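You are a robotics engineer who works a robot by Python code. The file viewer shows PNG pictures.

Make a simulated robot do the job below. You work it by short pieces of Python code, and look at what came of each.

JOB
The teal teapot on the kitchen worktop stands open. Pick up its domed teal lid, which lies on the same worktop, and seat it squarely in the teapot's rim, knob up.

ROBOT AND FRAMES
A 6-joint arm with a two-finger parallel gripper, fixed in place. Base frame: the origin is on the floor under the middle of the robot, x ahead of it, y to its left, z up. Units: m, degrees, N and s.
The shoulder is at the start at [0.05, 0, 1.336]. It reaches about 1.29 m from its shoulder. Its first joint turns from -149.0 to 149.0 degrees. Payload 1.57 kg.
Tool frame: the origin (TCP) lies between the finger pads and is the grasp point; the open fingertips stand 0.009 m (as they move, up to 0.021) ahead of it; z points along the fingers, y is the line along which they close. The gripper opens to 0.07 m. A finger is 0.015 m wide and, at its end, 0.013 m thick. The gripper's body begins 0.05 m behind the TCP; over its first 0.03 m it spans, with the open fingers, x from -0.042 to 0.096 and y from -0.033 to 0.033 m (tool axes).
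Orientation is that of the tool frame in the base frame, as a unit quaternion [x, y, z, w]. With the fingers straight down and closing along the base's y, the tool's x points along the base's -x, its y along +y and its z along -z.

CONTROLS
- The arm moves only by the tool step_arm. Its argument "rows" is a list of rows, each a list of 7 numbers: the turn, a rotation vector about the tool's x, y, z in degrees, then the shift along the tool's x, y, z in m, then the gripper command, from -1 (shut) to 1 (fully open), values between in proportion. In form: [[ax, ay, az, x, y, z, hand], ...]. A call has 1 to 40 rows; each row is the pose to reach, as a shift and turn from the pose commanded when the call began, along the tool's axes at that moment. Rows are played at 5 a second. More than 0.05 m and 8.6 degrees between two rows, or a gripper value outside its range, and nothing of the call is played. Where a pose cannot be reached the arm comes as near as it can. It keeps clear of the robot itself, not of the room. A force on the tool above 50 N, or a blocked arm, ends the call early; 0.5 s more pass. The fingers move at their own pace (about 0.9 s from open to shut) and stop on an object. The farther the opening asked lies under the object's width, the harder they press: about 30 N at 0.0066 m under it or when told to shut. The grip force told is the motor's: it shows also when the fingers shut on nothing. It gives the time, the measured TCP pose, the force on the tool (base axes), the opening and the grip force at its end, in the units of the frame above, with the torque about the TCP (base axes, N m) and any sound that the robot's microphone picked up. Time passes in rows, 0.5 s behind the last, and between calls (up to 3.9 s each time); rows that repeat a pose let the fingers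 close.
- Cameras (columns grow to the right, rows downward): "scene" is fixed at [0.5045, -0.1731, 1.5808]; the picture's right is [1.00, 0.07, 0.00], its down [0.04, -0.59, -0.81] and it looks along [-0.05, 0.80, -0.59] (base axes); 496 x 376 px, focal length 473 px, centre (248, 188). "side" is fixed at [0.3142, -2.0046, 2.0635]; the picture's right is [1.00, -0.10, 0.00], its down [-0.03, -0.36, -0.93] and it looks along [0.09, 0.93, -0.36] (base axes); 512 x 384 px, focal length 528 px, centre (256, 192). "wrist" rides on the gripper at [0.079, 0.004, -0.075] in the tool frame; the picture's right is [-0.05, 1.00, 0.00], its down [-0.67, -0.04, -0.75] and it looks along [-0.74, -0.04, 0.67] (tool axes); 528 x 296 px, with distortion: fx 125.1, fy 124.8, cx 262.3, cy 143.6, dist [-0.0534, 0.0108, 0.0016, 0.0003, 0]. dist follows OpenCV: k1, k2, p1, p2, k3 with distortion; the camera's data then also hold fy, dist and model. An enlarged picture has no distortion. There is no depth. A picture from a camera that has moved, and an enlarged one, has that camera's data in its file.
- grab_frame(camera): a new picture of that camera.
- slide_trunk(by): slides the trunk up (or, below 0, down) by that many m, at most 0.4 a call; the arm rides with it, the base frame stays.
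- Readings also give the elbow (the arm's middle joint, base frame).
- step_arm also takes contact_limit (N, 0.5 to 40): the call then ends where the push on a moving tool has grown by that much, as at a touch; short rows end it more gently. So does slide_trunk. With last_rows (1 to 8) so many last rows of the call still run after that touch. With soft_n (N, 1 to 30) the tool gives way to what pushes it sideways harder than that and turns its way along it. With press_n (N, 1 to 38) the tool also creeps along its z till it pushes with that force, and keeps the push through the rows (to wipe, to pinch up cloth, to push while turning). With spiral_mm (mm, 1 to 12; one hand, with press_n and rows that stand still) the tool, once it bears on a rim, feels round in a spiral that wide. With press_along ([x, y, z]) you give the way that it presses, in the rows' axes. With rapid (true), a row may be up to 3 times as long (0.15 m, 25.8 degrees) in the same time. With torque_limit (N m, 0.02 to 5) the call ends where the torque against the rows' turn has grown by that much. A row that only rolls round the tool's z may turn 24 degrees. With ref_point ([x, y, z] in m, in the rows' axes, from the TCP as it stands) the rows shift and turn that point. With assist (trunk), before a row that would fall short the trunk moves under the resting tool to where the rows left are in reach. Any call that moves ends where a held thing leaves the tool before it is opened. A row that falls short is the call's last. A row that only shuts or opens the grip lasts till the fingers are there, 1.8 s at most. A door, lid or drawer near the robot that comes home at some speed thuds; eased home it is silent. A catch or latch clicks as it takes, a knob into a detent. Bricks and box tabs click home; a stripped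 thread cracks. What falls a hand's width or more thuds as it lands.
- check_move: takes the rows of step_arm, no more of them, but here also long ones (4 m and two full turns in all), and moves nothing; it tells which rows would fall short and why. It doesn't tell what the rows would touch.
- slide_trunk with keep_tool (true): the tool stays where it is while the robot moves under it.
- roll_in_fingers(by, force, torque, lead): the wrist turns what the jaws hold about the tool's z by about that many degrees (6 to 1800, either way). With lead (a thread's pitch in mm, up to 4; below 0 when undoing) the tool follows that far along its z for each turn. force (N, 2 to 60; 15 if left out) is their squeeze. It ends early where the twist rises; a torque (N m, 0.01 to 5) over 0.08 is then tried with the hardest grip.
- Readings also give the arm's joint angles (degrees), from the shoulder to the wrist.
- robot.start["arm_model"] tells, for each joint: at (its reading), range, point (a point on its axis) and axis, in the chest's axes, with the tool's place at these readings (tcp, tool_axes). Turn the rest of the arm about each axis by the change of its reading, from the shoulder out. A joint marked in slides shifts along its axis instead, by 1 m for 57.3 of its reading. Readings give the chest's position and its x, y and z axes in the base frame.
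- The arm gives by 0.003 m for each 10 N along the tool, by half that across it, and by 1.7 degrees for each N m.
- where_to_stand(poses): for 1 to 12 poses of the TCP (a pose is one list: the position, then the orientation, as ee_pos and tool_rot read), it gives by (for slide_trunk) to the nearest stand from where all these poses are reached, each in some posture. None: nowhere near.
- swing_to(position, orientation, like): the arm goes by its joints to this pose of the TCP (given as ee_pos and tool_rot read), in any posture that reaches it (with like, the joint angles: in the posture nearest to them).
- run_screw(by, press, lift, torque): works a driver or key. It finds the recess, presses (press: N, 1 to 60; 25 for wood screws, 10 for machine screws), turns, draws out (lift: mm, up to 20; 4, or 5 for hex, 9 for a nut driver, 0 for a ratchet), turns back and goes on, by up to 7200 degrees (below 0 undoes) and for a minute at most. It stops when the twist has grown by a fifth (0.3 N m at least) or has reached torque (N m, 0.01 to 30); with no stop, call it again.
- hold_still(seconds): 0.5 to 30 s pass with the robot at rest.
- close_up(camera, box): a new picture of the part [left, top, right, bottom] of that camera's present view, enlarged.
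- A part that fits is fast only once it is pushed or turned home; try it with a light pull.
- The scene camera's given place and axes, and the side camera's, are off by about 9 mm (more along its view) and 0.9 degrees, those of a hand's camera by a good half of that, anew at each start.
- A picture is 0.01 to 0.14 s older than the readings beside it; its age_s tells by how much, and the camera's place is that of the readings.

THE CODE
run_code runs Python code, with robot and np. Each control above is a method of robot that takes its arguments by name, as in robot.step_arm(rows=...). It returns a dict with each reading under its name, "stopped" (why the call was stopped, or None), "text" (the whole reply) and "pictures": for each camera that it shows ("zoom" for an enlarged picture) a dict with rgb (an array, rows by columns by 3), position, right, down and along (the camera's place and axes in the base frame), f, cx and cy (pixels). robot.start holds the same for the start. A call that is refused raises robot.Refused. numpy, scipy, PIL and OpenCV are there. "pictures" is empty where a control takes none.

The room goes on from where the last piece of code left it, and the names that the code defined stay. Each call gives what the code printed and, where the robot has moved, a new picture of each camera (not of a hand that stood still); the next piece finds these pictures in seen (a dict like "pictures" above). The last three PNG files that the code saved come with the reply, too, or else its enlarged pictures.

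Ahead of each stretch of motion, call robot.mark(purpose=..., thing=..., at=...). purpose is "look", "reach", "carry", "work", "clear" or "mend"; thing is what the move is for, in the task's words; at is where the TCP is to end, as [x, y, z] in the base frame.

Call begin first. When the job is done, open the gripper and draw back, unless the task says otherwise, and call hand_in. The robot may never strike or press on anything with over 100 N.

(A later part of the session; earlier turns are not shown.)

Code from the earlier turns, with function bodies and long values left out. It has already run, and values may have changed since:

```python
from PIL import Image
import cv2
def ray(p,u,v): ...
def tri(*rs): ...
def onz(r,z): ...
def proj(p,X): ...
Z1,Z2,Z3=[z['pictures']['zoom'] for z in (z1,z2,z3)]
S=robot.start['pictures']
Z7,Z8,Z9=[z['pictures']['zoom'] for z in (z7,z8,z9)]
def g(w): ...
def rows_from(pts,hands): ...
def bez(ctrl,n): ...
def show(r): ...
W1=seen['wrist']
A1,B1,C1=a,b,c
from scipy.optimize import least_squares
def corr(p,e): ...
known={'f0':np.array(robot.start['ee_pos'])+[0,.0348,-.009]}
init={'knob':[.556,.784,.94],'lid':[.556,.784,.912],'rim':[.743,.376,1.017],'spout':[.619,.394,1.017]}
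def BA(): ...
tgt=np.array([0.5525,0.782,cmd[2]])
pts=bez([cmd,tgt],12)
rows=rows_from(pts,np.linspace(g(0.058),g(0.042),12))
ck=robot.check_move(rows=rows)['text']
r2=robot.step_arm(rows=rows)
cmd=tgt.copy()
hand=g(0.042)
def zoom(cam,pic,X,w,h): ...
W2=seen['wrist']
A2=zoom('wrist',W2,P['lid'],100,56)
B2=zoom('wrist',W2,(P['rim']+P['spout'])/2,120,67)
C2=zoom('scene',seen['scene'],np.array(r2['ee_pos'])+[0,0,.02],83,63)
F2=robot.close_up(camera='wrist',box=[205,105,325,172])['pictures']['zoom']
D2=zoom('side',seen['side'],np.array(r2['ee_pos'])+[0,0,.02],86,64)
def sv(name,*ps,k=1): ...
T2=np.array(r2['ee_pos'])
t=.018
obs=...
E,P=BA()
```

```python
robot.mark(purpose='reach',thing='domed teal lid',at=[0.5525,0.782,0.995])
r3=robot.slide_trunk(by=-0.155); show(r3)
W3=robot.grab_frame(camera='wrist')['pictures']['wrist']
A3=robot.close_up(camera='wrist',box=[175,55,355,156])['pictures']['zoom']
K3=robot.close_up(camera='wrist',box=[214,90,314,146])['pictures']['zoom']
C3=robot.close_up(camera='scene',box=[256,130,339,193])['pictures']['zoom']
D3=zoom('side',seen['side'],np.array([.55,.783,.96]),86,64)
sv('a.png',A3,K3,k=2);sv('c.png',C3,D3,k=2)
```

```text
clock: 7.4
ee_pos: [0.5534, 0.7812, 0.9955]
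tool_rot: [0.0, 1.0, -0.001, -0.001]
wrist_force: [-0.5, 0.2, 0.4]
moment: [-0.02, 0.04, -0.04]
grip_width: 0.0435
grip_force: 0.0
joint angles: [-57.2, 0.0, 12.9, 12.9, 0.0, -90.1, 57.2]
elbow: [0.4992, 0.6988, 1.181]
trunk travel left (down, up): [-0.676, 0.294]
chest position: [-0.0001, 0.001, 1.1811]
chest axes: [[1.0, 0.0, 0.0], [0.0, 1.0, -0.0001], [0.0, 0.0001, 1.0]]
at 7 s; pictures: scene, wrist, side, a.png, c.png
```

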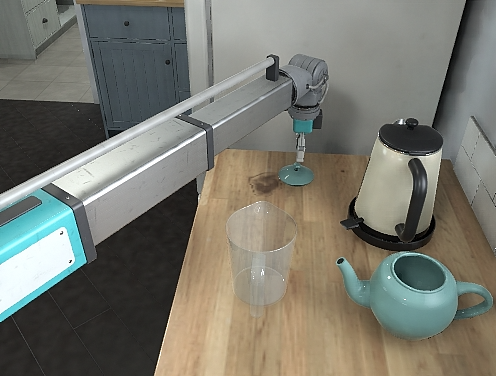

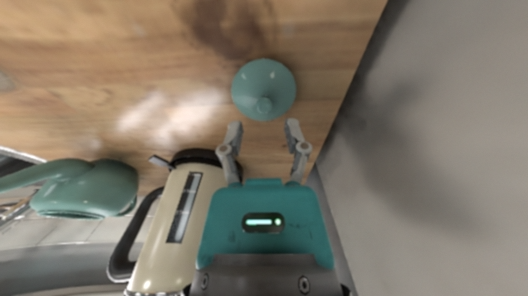

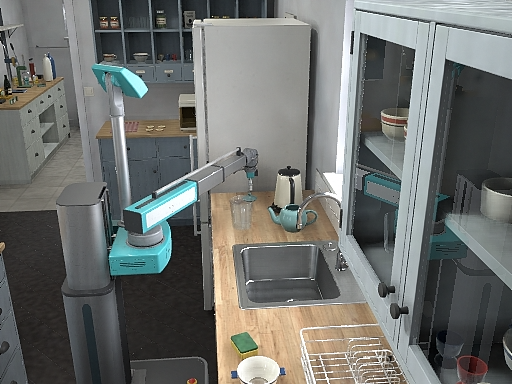

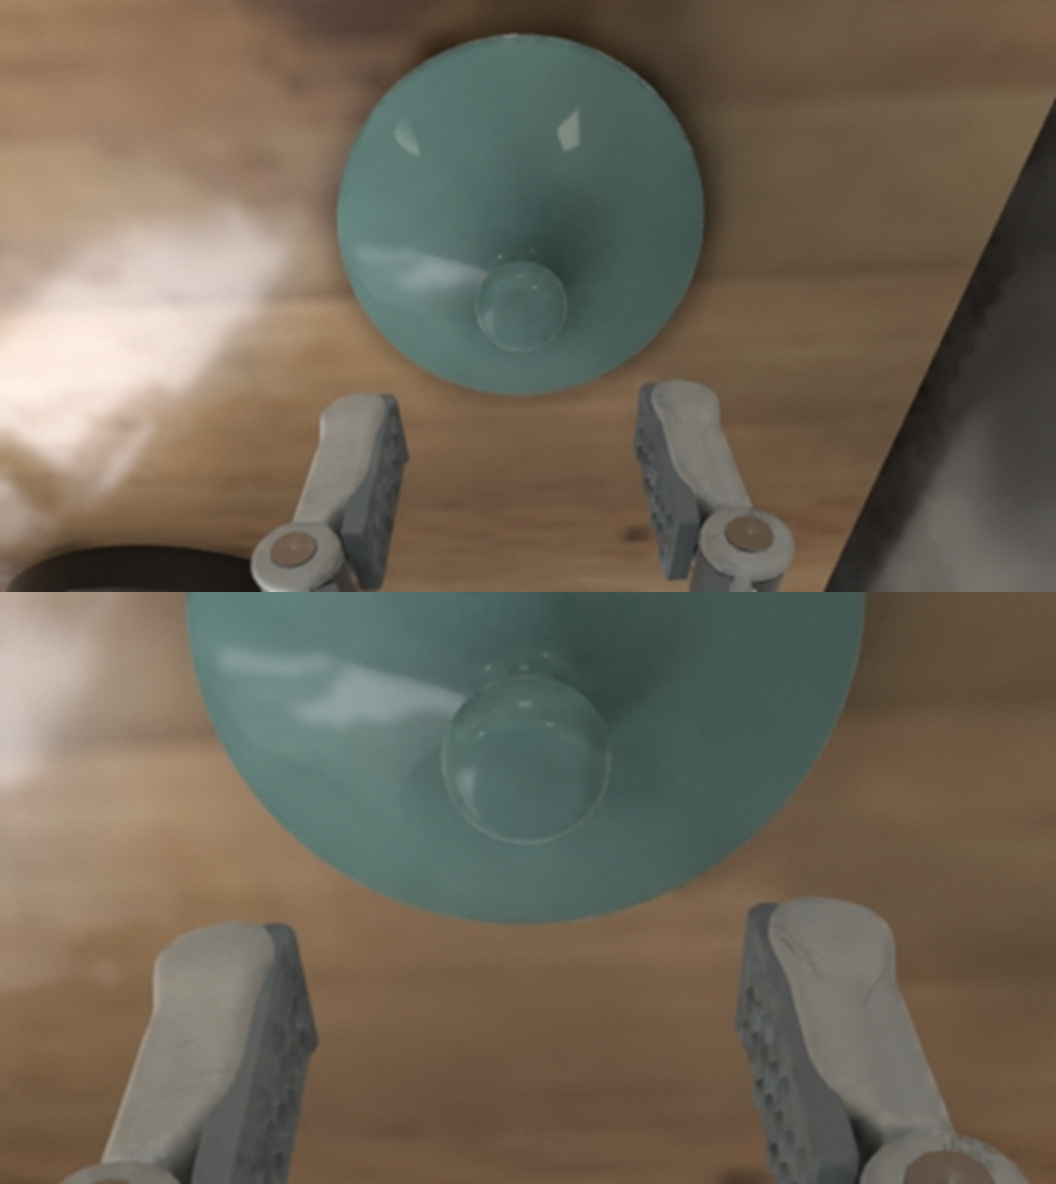

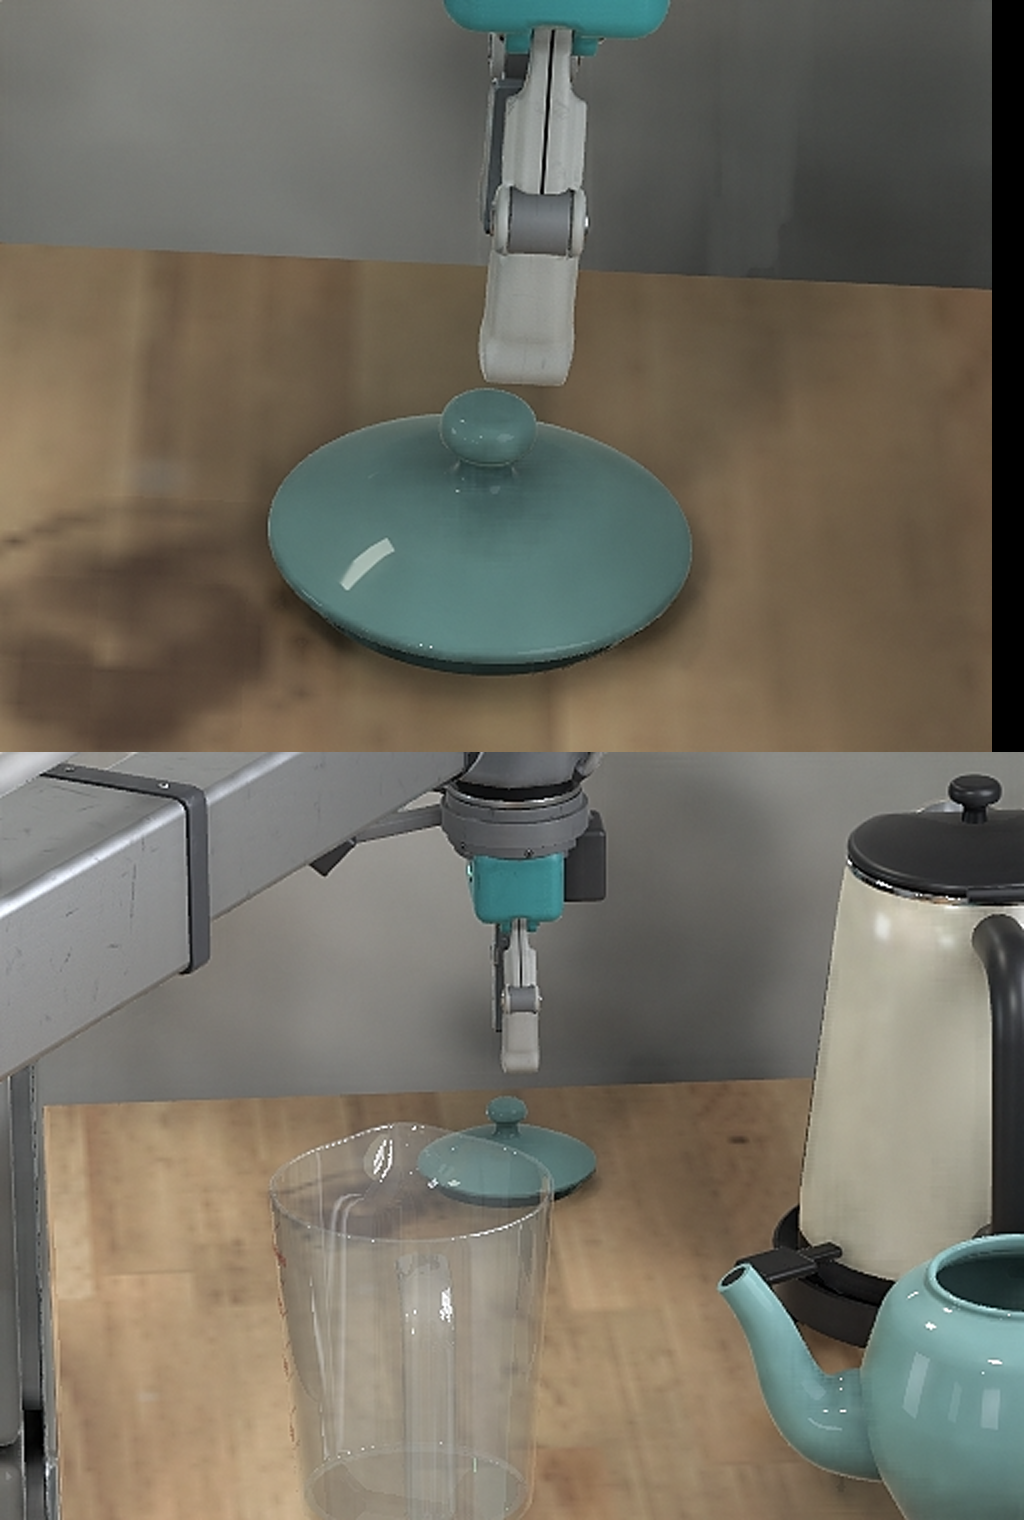

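```python
T3=np.array(r3['ee_pos'])
obs+=[('w',K3,'knob',263.3,84,1),('s',C3,'knob',244.3,213.5,1),('d',D3,'knob',253.5,179,1),('s',C3,'nt3',263,192,1.5),('d',D3,'nt3',260.5,160,1.5)]
# lid outline points (circle of radius rl, centre 'lid')
circ=[('w',A2,'lid',np.array([(350,295),(738,295),(545,66),(543,522)])/2),
      ('w',A3,'lid',np.array([(338,215),(704,215),(520,34),(521,395)])/2),
      ('s',C3,'lid',np.array([(268,524),(692,546)])/2)]
def BA2():
    names=list(init);n0=18+3*len(names)
    def un(x):
        E={'s':x[0:6],'w':x[6:12],'d':x[12:18]}
        P={n:x[18+3*i:21+3*i] for i,n in enumerate(names)}
        t,hg,hw,rl,rr=x[n0:]
        P.update(known)
        P.update(ln=T2+[-hw,-hg,-t],lf=T2+[hw,-hg,-t],rn=T2+[-hw,hg,-t],rf=T2+[hw,hg,-t],nt=T2+[0,-hg-.0095,-t+.001],nt3=T3+[0,-hg-.0095,-t+.001])
        return E,P,dict(t=t,hg=hg,hw=hw,lid=rl,rim=rr)
    def res(x):
        E,P,Q=un(x);r=[]
        for c,p,n,u,v,s in obs: r+=list((proj(corr(p,E[c]),P[n])[0]-[u,v])/np.hypot(s,p['f']*.0005/np.linalg.norm(P[n]-p['position'])))
        for c,p,n,uv in circ:
            for u,v in uv: r.append((np.linalg.norm(onz(ray(corr(p,E[c]),u,v),P[n][2])-P[n])-Q[n])/.0007)
        for c,k in (('s',1),('w',.55),('d',1)): r+=list(E[c][:3]/(.006*k))+list(E[c][3:]/(np.radians(.6)*k))
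        r+=list((P['knob'][:2]-P['lid'][:2])/.0005)
        r+=[(Q['t']-.0175)/.0015,(Q['hg']-.0215)/.001,(Q['hw']-.007)/.0005,(Q['rim']-.04)/.01]
        return np.array(r)
    o=least_squares(res,np.r_[np.zeros(18),np.concatenate([init[n] for n in names]),.0175,.0215,.007,.043,.04],x_scale=.001)
    E,P,Q=un(o.x);sd=np.sqrt(np.diag(np.linalg.inv(o.jac.T@o.jac)))
    print('cost',o.cost,{k:round(v,4) for k,v in Q.items()})
    for c in E: print(c,(E[c][:3]*1e3).round(1),np.degrees(E[c][3:]).round(2))
    for i,n in enumerate(names): print(n,P[n].round(4),(sd[18+3*i:21+3*i]*1e3).round(1))
    return E,P,Q
E,P,Q=BA2()
print(W3['position']-T3, W2['position']-T2)
L=robot.close_up(camera='side',box=[236,184,264,205])['pictures']['zoom']
L2=robot.close_up(camera='scene',box=[274,155,320,190])['pictures']['zoom']
sv('c.png',L,L2,k=2); print(L['f']/np.dot(P['knob']-L['position'],L['along'])*2/1000,L2['f']/np.dot(P['knob']-L2['position'],L2['along'])*2/1000,'px/mm')
```

```text
cost 16.503770595686003 {'t': np.float64(0.0189), 'hg': np.float64(0.0218), 'hw': np.float64(0.0071), 'lid': np.float64(0.0429), 'rim': np.float64(0.04)}
s [-6.2  8.7 -3.7] [-0.25 -0.51  0.58]
w [-6.1 -1.4  6.5] [ 0.22 -0.05  0.22]
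d [ 2.6 -2.3 -0.4] [-0.52  0.03  0.04]
knob [0.5483 0.7839 0.9438] [0.6 0.7 1.5]
lid [0.5486 0.784  0.9164] [0.6 0.8 1.6]
rim [0.7338 0.3787 1.0228] [1.3 1.5 2. ]
spout [0.6117 0.3951 1.0211] [0.9 1.3 1.7]
[-0.0783  0.0058  0.0731] [-0.0775  0.0041  0.0747]
5.601787488150008 8.881321757446221 px/mm
at 7 s; pictures: c.png
```

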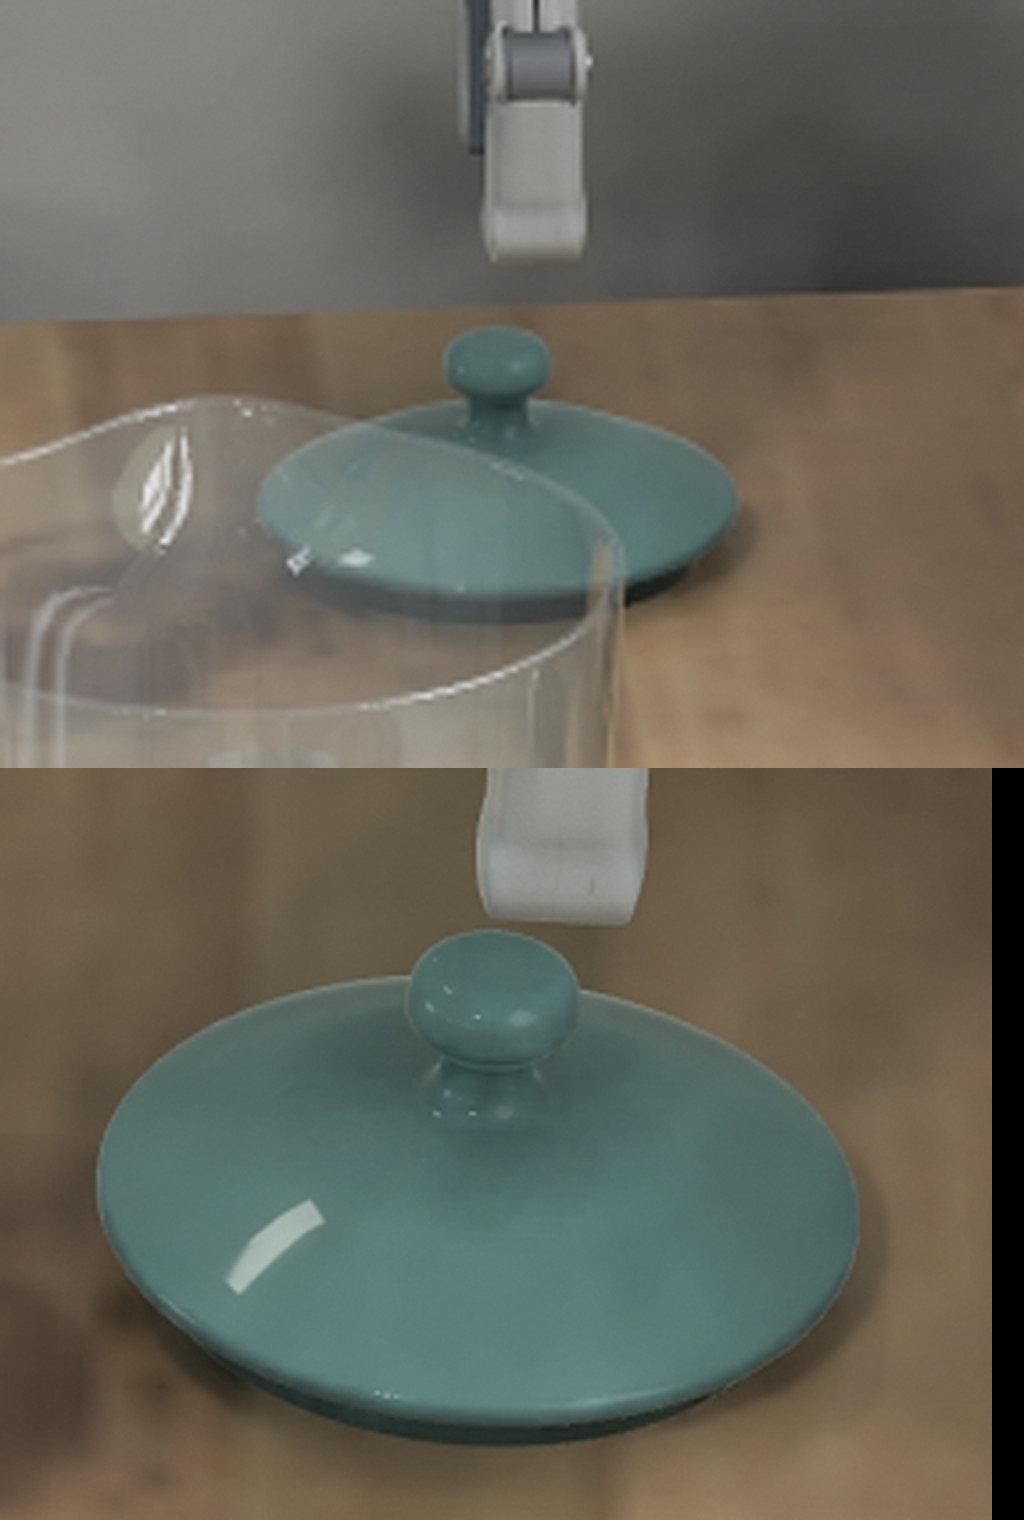

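```python
tgt=cmd+[-.0046,.0008,0]
robot.mark(purpose='reach',thing='domed teal lid',at=[float(tgt[0]),float(tgt[1]),0.956])
r4=robot.step_arm(rows=rows_from(bez([cmd,tgt],2),[hand]*2)); show(r4)
cmd=tgt.copy()
r5=robot.slide_trunk(by=-0.039,contact_limit=5); show(r5)
K5=robot.close_up(camera='wrist',box=[194,85,334,163])['pictures']['zoom']
C5=robot.close_up(camera='scene',box=[256,130,339,193])['pictures']['zoom']
D5=robot.close_up(camera='side',box=[228,176,272,209])['pictures']['zoom']
sv('a.png',K5,k=2);sv('c.png',C5,D5,k=2)
```

```text
clock: 8.1
ee_pos: [0.5492, 0.7824, 0.9948]
tool_rot: [0.0, 1.0, -0.001, -0.001]
wrist_force: [-0.3, -0.8, 0.2]
moment: [0.02, 0.03, 0.03]
grip_width: 0.0435
grip_force: 0.0
joint angles: [-57.5, 0.0, 12.8, 12.8, 0.0, -90.1, 57.5]
elbow: [0.4982, 0.696, 1.1828]
joints allow a turn about the tool's z of: [110.0, -230.0]
trunk travel left (down, up): [-0.676, 0.294]
chest position: [-0.0001, 0.001, 1.1811]
chest axes: [[1.0, 0.0, 0.0], [0.0, 1.0, -0.0001], [0.0, 0.0001, 1.0]]
clock: 11.1
ee_pos: [0.5487, 0.7822, 0.9553]
tool_rot: [0.0, 1.0, -0.001, -0.001]
wrist_force: [0.0, 0.0, 0.0]
moment: [-0.01, 0.01, 0.01]
grip_width: 0.0435
grip_force: 0.0
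joint angles: [-57.5, 0.0, 12.8, 12.8, 0.0, -90.1, 57.5]
elbow: [0.4951, 0.6998, 1.1411]
trunk travel left (down, up): [-0.637, 0.333]
chest position: [0.0003, -0.0001, 1.1427]
chest axes: [[1.0, 0.0, -0.0001], [0.0, 1.0, -0.0001], [0.0001, 0.0001, 1.0]]
at 11 s; pictures: scene, wrist, side, a.png, c.png
```

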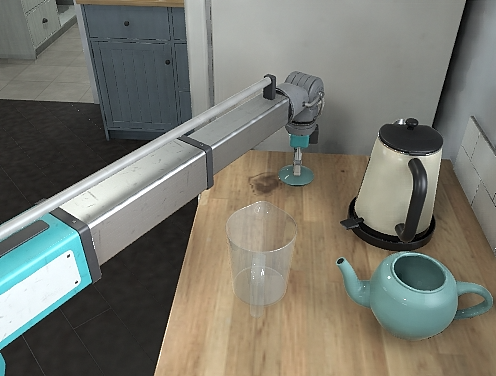

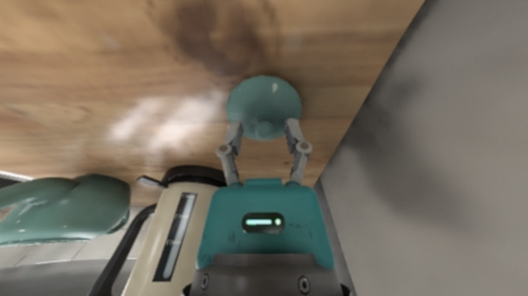

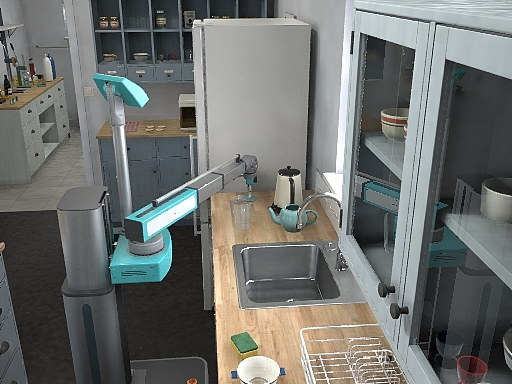

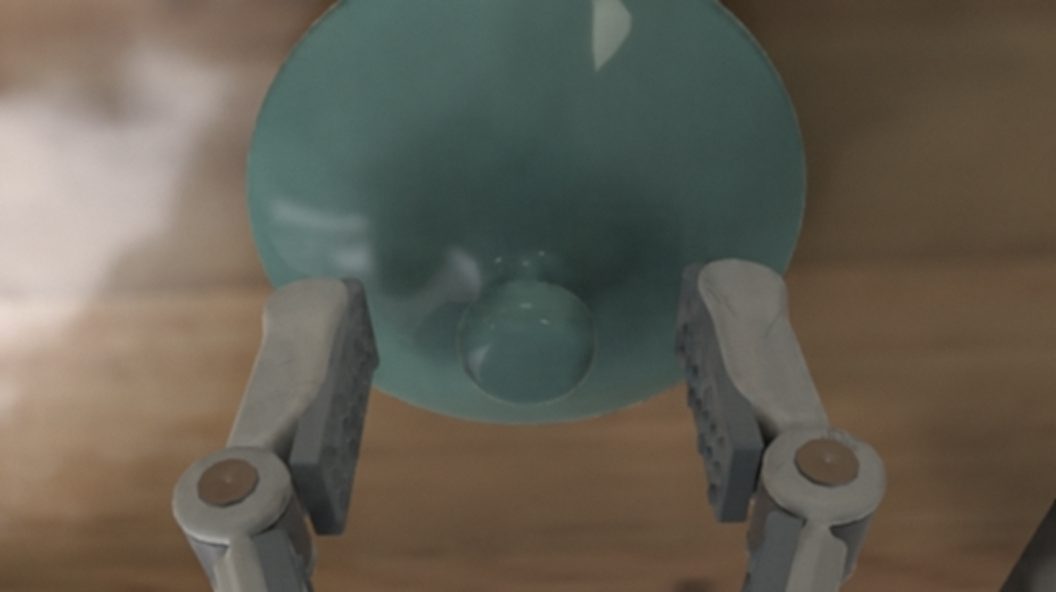

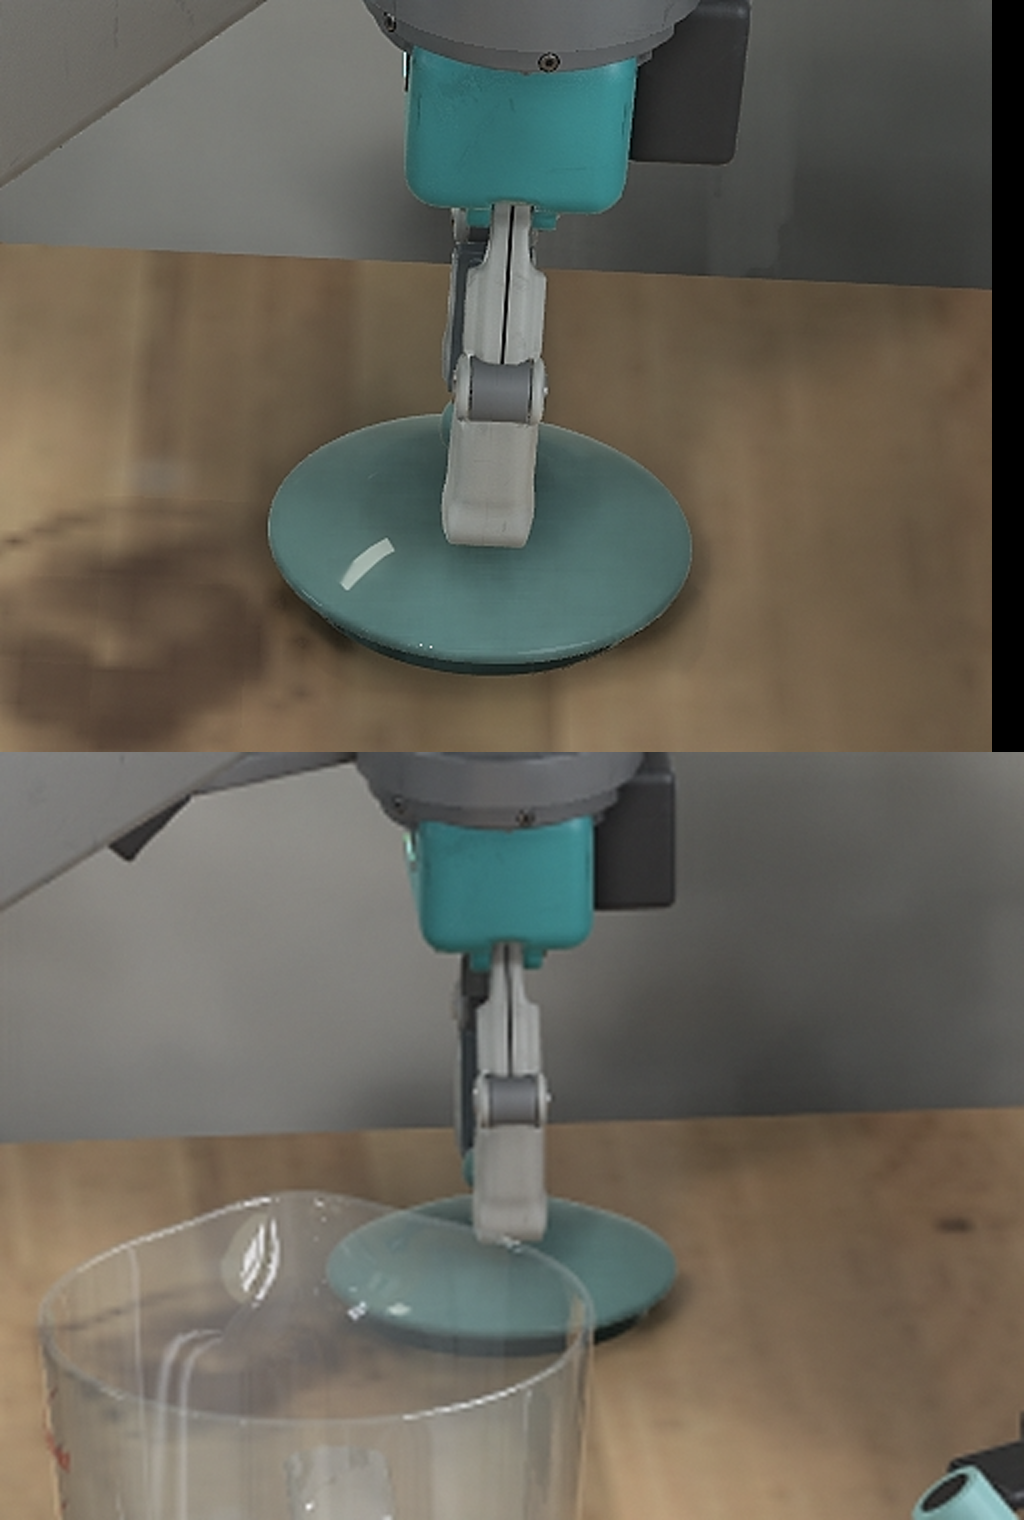

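```python
A5=robot.close_up(camera='wrist',box=[175,60,355,161])['pictures']['zoom']
robot.mark(purpose='reach',thing='domed teal lid',at=list(map(float,r5['ee_pos'])))
hand=g(0.0125)
r6=robot.step_arm(rows=[[0,0,0,0,0,0,hand]]); show(r6)
A6=robot.close_up(camera='wrist',box=[175,60,355,161])['pictures']['zoom']
C6=robot.close_up(camera='scene',box=[256,130,339,193])['pictures']['zoom']
sv('a.png',A5,A6,k=2);sv('c.png',C6,k=2)
```

```text
clock: 12.4
ee_pos: [0.5488, 0.7822, 0.9554]
tool_rot: [0.0, 1.0, -0.001, -0.001]
wrist_force: [-0.1, 0.0, 1.0]
mean force: [-0.14, 0.06, 0.36]
moment: [-0.03, 0.0, 0.03]
grip_width: 0.0196
grip_force: 29.7
joint angles: [-57.5, 0.0, 12.9, 12.9, 0.0, -90.1, 57.5]
elbow: [0.4951, 0.6998, 1.1411]
joints allow a turn about the tool's z of: [110.0, -230.0]
trunk travel left (down, up): [-0.637, 0.333]
chest position: [0.0002, -0.0001, 1.1428]
chest axes: [[1.0, 0.0, 0.0], [0.0, 1.0, 0.0], [0.0, 0.0, 1.0]]
at 12 s; pictures: scene, wrist, side, a.png, c.png
```

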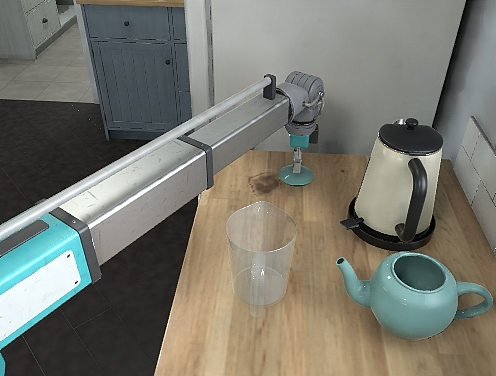

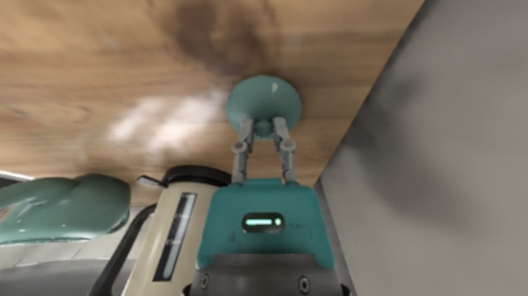

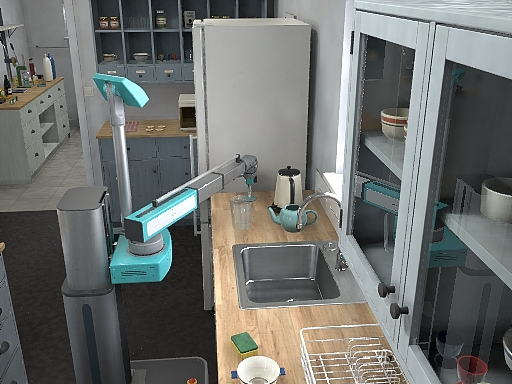

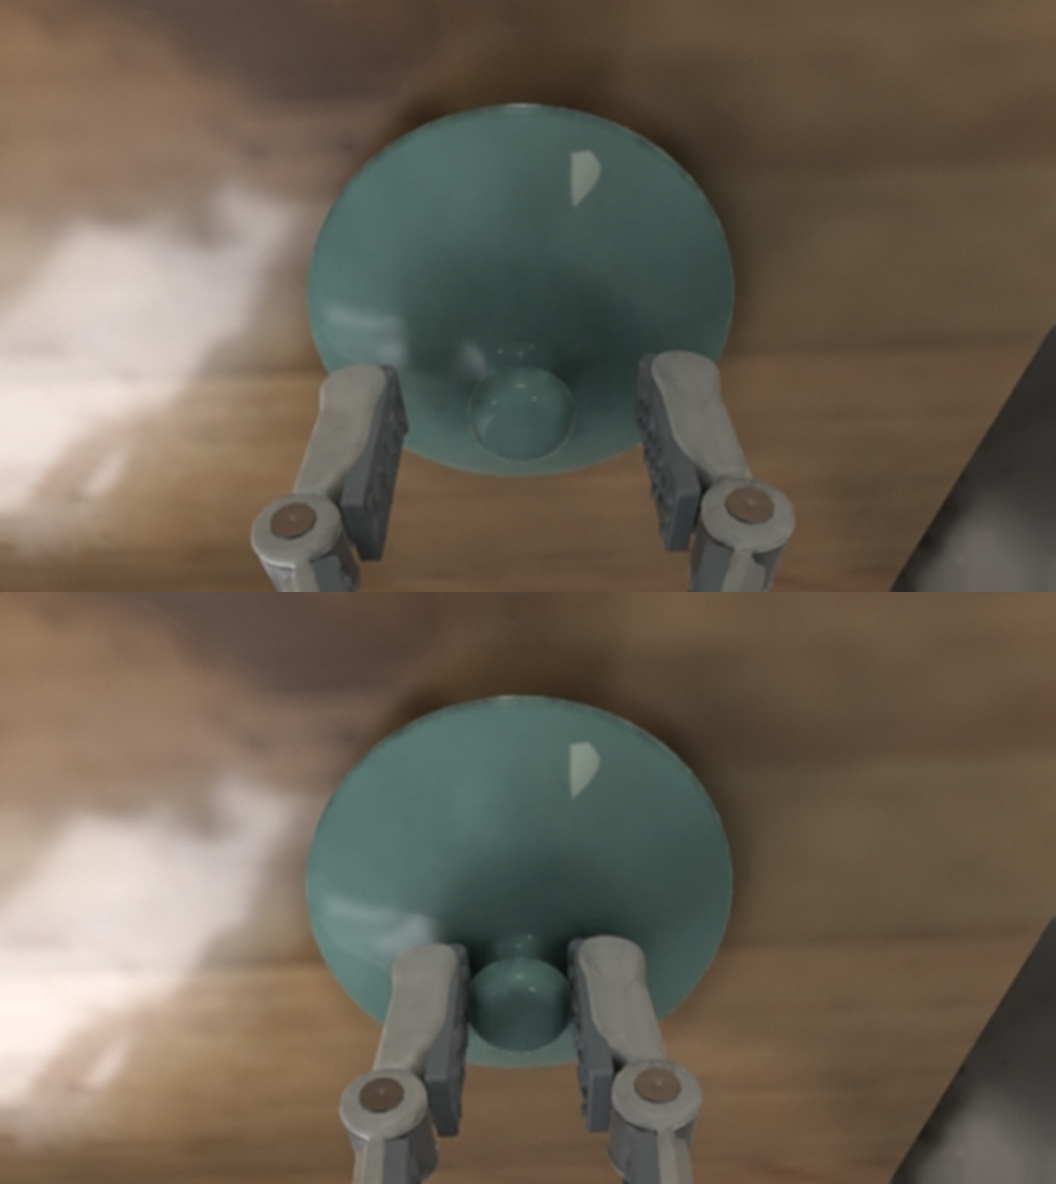

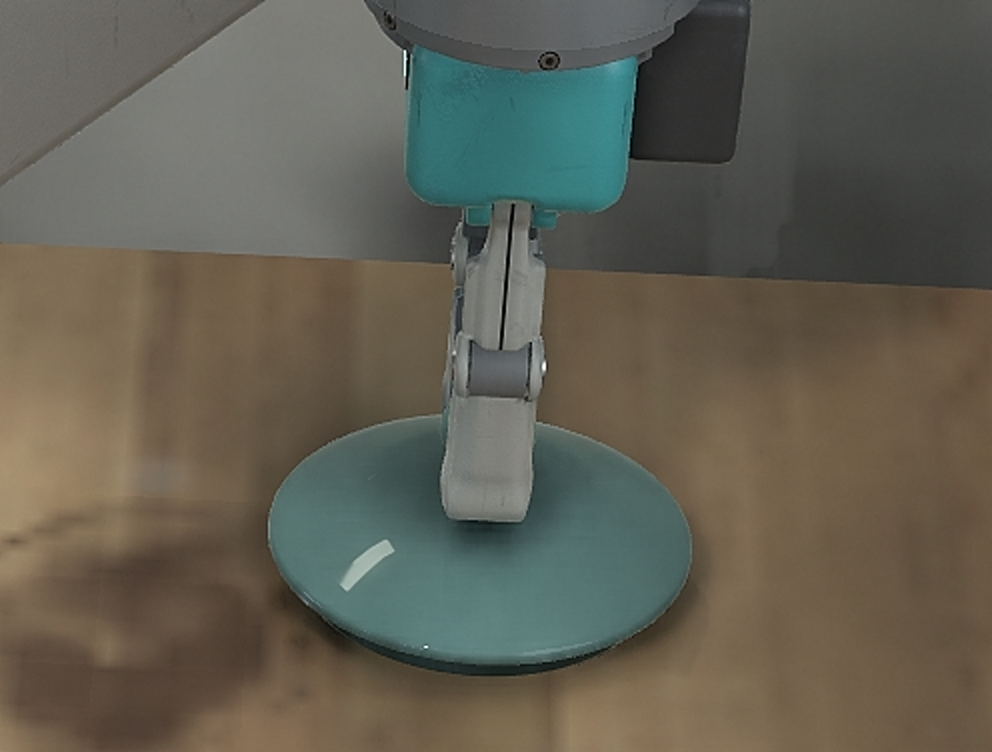

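```python
cs=lambda p:corr(p,E['s']); cw=lambda p:corr(p,E['w']); cd=lambda p:corr(p,E['d'])
print('kettle top',tri(ray(cs(S['scene']),412,121),ray(cd(Z3),320,32)))
print('kettle handle',tri(ray(cs(S['scene']),420,178),ray(cd(Z3),337,112),ray(cw(W2),160,180)))
print('jug',tri(ray(cs(S['scene']),262,229),ray(cd(Z3),100,188)))
print('tap outlet',tri(ray(cd(Z3),368,318),ray(cw(W1),70,254)))
def circle(c,r,n=120):
    a=np.linspace(0,2*np.pi,n);return np.array(c)+r*np.stack([np.cos(a),np.sin(a),0*a],1)
def over(p,pc,cs_,k=2):
    im=cv2.resize(p['rgb'],None,fx=k,fy=k,interpolation=cv2.INTER_CUBIC).copy()
    for c,r,col in cs_:
        for u,v in proj(pc,circle(c,r))*k:
            if abs(u)<5000 and abs(v)<5000: cv2.circle(im,(int(round(u)),int(round(v))),1,col,-1)
    return im
cc=[(P['rim'],.039,(255,0,0))]
sv('a.png',over(Z9,cs(Z9),cc),over(Z7,cd(Z7),cc))
sv('b.png',over(B1,cw(B1),cc),over(B2,cw(B2),cc))
```

```text
kettle top (array([0.75013828, 0.65058783, 1.14714379]), [np.float64(0.0004338582445908683), np.float64(0.00043385824459099526)])
kettle handle (array([0.74594912, 0.51802907, 1.10010237]), [np.float64(0.0073580616609657664), np.float64(0.003951220249724736), np.float64(0.007020789431237109)])
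jug (array([0.47961187, 0.42403939, 1.05550966]), [np.float64(0.0012918277116662324), np.float64(0.0012918277116664382)])
tap outlet (array([ 0.7053088 , -0.0632523 ,  1.18726634]), [np.float64(0.06318100123782631), np.float64(0.06318100123782668)])
at 12 s; pictures: a.png, b.png
```

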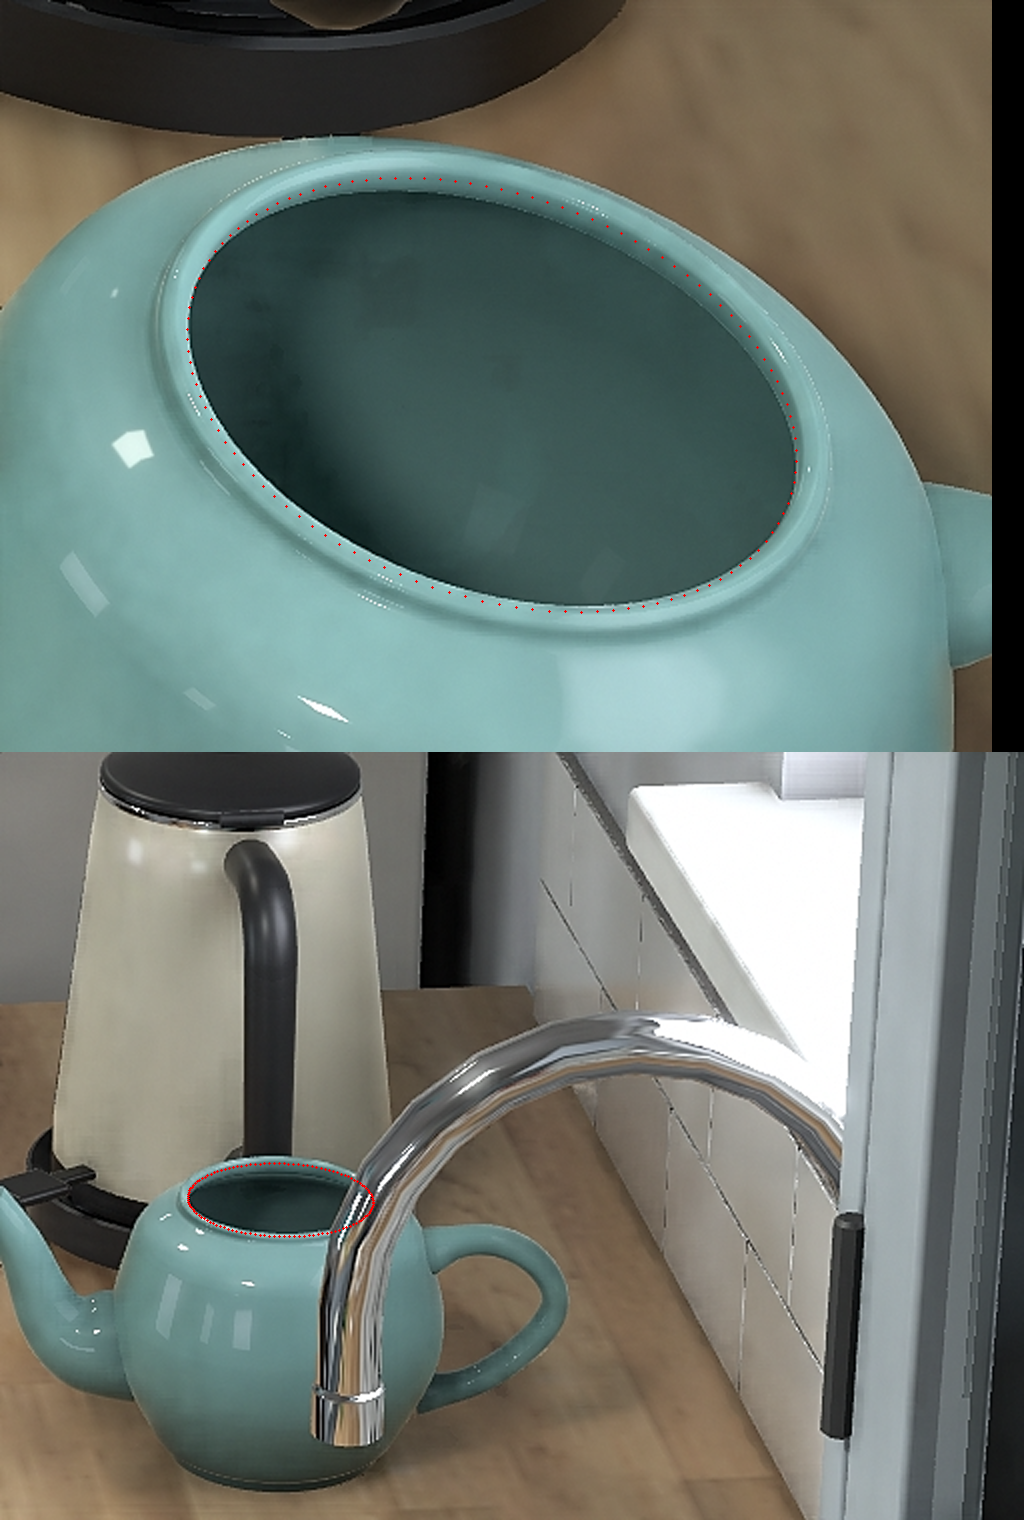

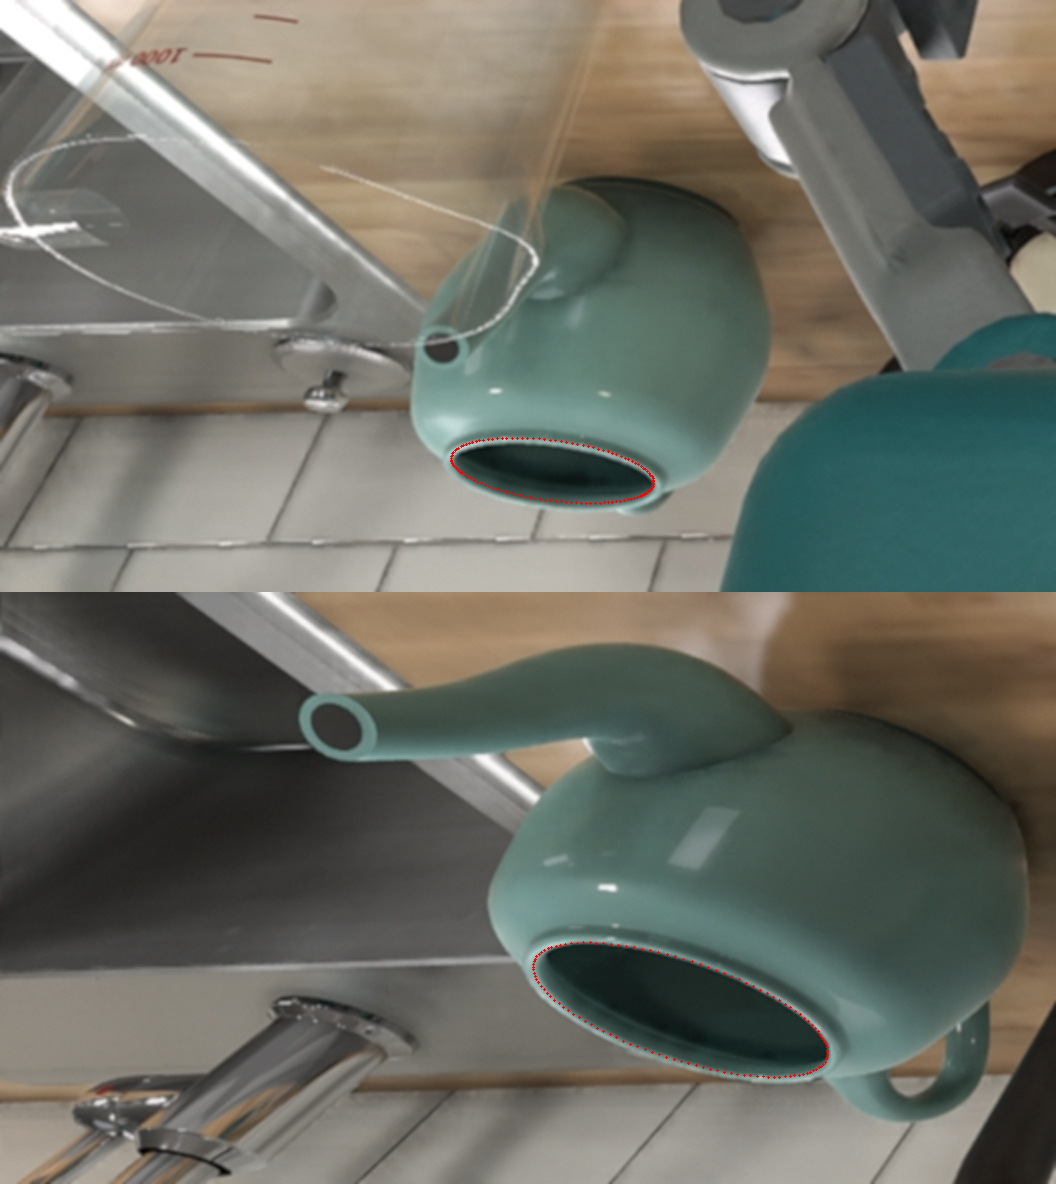

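```python
cmd=np.array([0.5484,0.7826,0.9555+0.162])
tgt=np.array([0.7338,0.3778,cmd[2]])
pts=bez([cmd,[0.56,0.60,cmd[2]],[0.59,0.41,cmd[2]],tgt],20)
for n,c in (('jug',(.48,.424)),('kettle',(.745,.63)),('handle',(.746,.505))): print(n,np.linalg.norm(pts[:,:2]-c,axis=1).min())
rows=rows_from(pts,[hand]*20)
ck=robot.check_move(rows=rows)['text']; print(ck); assert 'every row' in ck
robot.mark(purpose='carry',thing='domed teal lid',at=tgt.tolist())
r7=robot.slide_trunk(by=0.162); show(r7)
assert r7['stopped'] is None and r7['grip_width']>0.017
r8=robot.step_arm(rows=rows); show(r8)
cmd=tgt.copy()
A8=robot.close_up(camera='wrist',box=[175,60,355,161])['pictures']['zoom']
B8=robot.close_up(camera='wrist',box=[203,42,323,109])['pictures']['zoom']
C8=zoom('scene',S['scene'],P['rim']+[0,0,.03],124,94)
D8=zoom('side',cd(S['side']),P['rim']+[0,0,.03],60,45)
sv('a.png',A8,B8,k=2);sv('c.png',C8,D8,k=2)
```

```text
jug 0.14195347289738403
kettle 0.17720816331493122
handle 0.12410259714827436
every row is in reach
clock: 14.8
ee_pos: [0.5486, 0.7836, 1.1161]
tool_rot: [0.0, 1.0, -0.001, -0.001]
wrist_force: [-0.4, 0.1, -0.2]
moment: [0.0, 0.03, 0.03]
grip_width: 0.0196
grip_force: 29.7
joint angles: [-57.5, 0.0, 12.9, 12.9, 0.1, -90.1, 57.5]
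elbow: [0.4938, 0.6956, 1.3049]
trunk travel left (down, up): [-0.799, 0.171]
chest position: [0.0006, -0.0003, 1.3037]
chest axes: [[1.0, 0.0, -0.0001], [0.0, 1.0, -0.0002], [0.0001, 0.0002, 1.0]]
clock: 19.2
ee_pos: [0.7353, 0.3773, 1.1183]
tool_rot: [0.0, 1.0, -0.001, -0.001]
wrist_force: [0.2, -0.4, -1.5]
moment: [0.02, 0.01, 0.03]
grip_width: 0.0196
grip_force: 29.8
joint angles: [-28.9, 0.0, 8.6, 8.6, 0.0, -90.1, 28.9]
elbow: [0.645, 0.3296, 1.305]
joints allow a turn about the tool's z of: [140.0, -200.0]
trunk travel left (down, up): [-0.799, 0.171]
chest position: [-0.0008, 0.0002, 1.3053]
chest axes: [[1.0, 0.0, -0.0002], [0.0, 1.0, -0.0001], [0.0002, 0.0001, 1.0]]
at 19 s; pictures: scene, wrist, side, a.png, c.png
```

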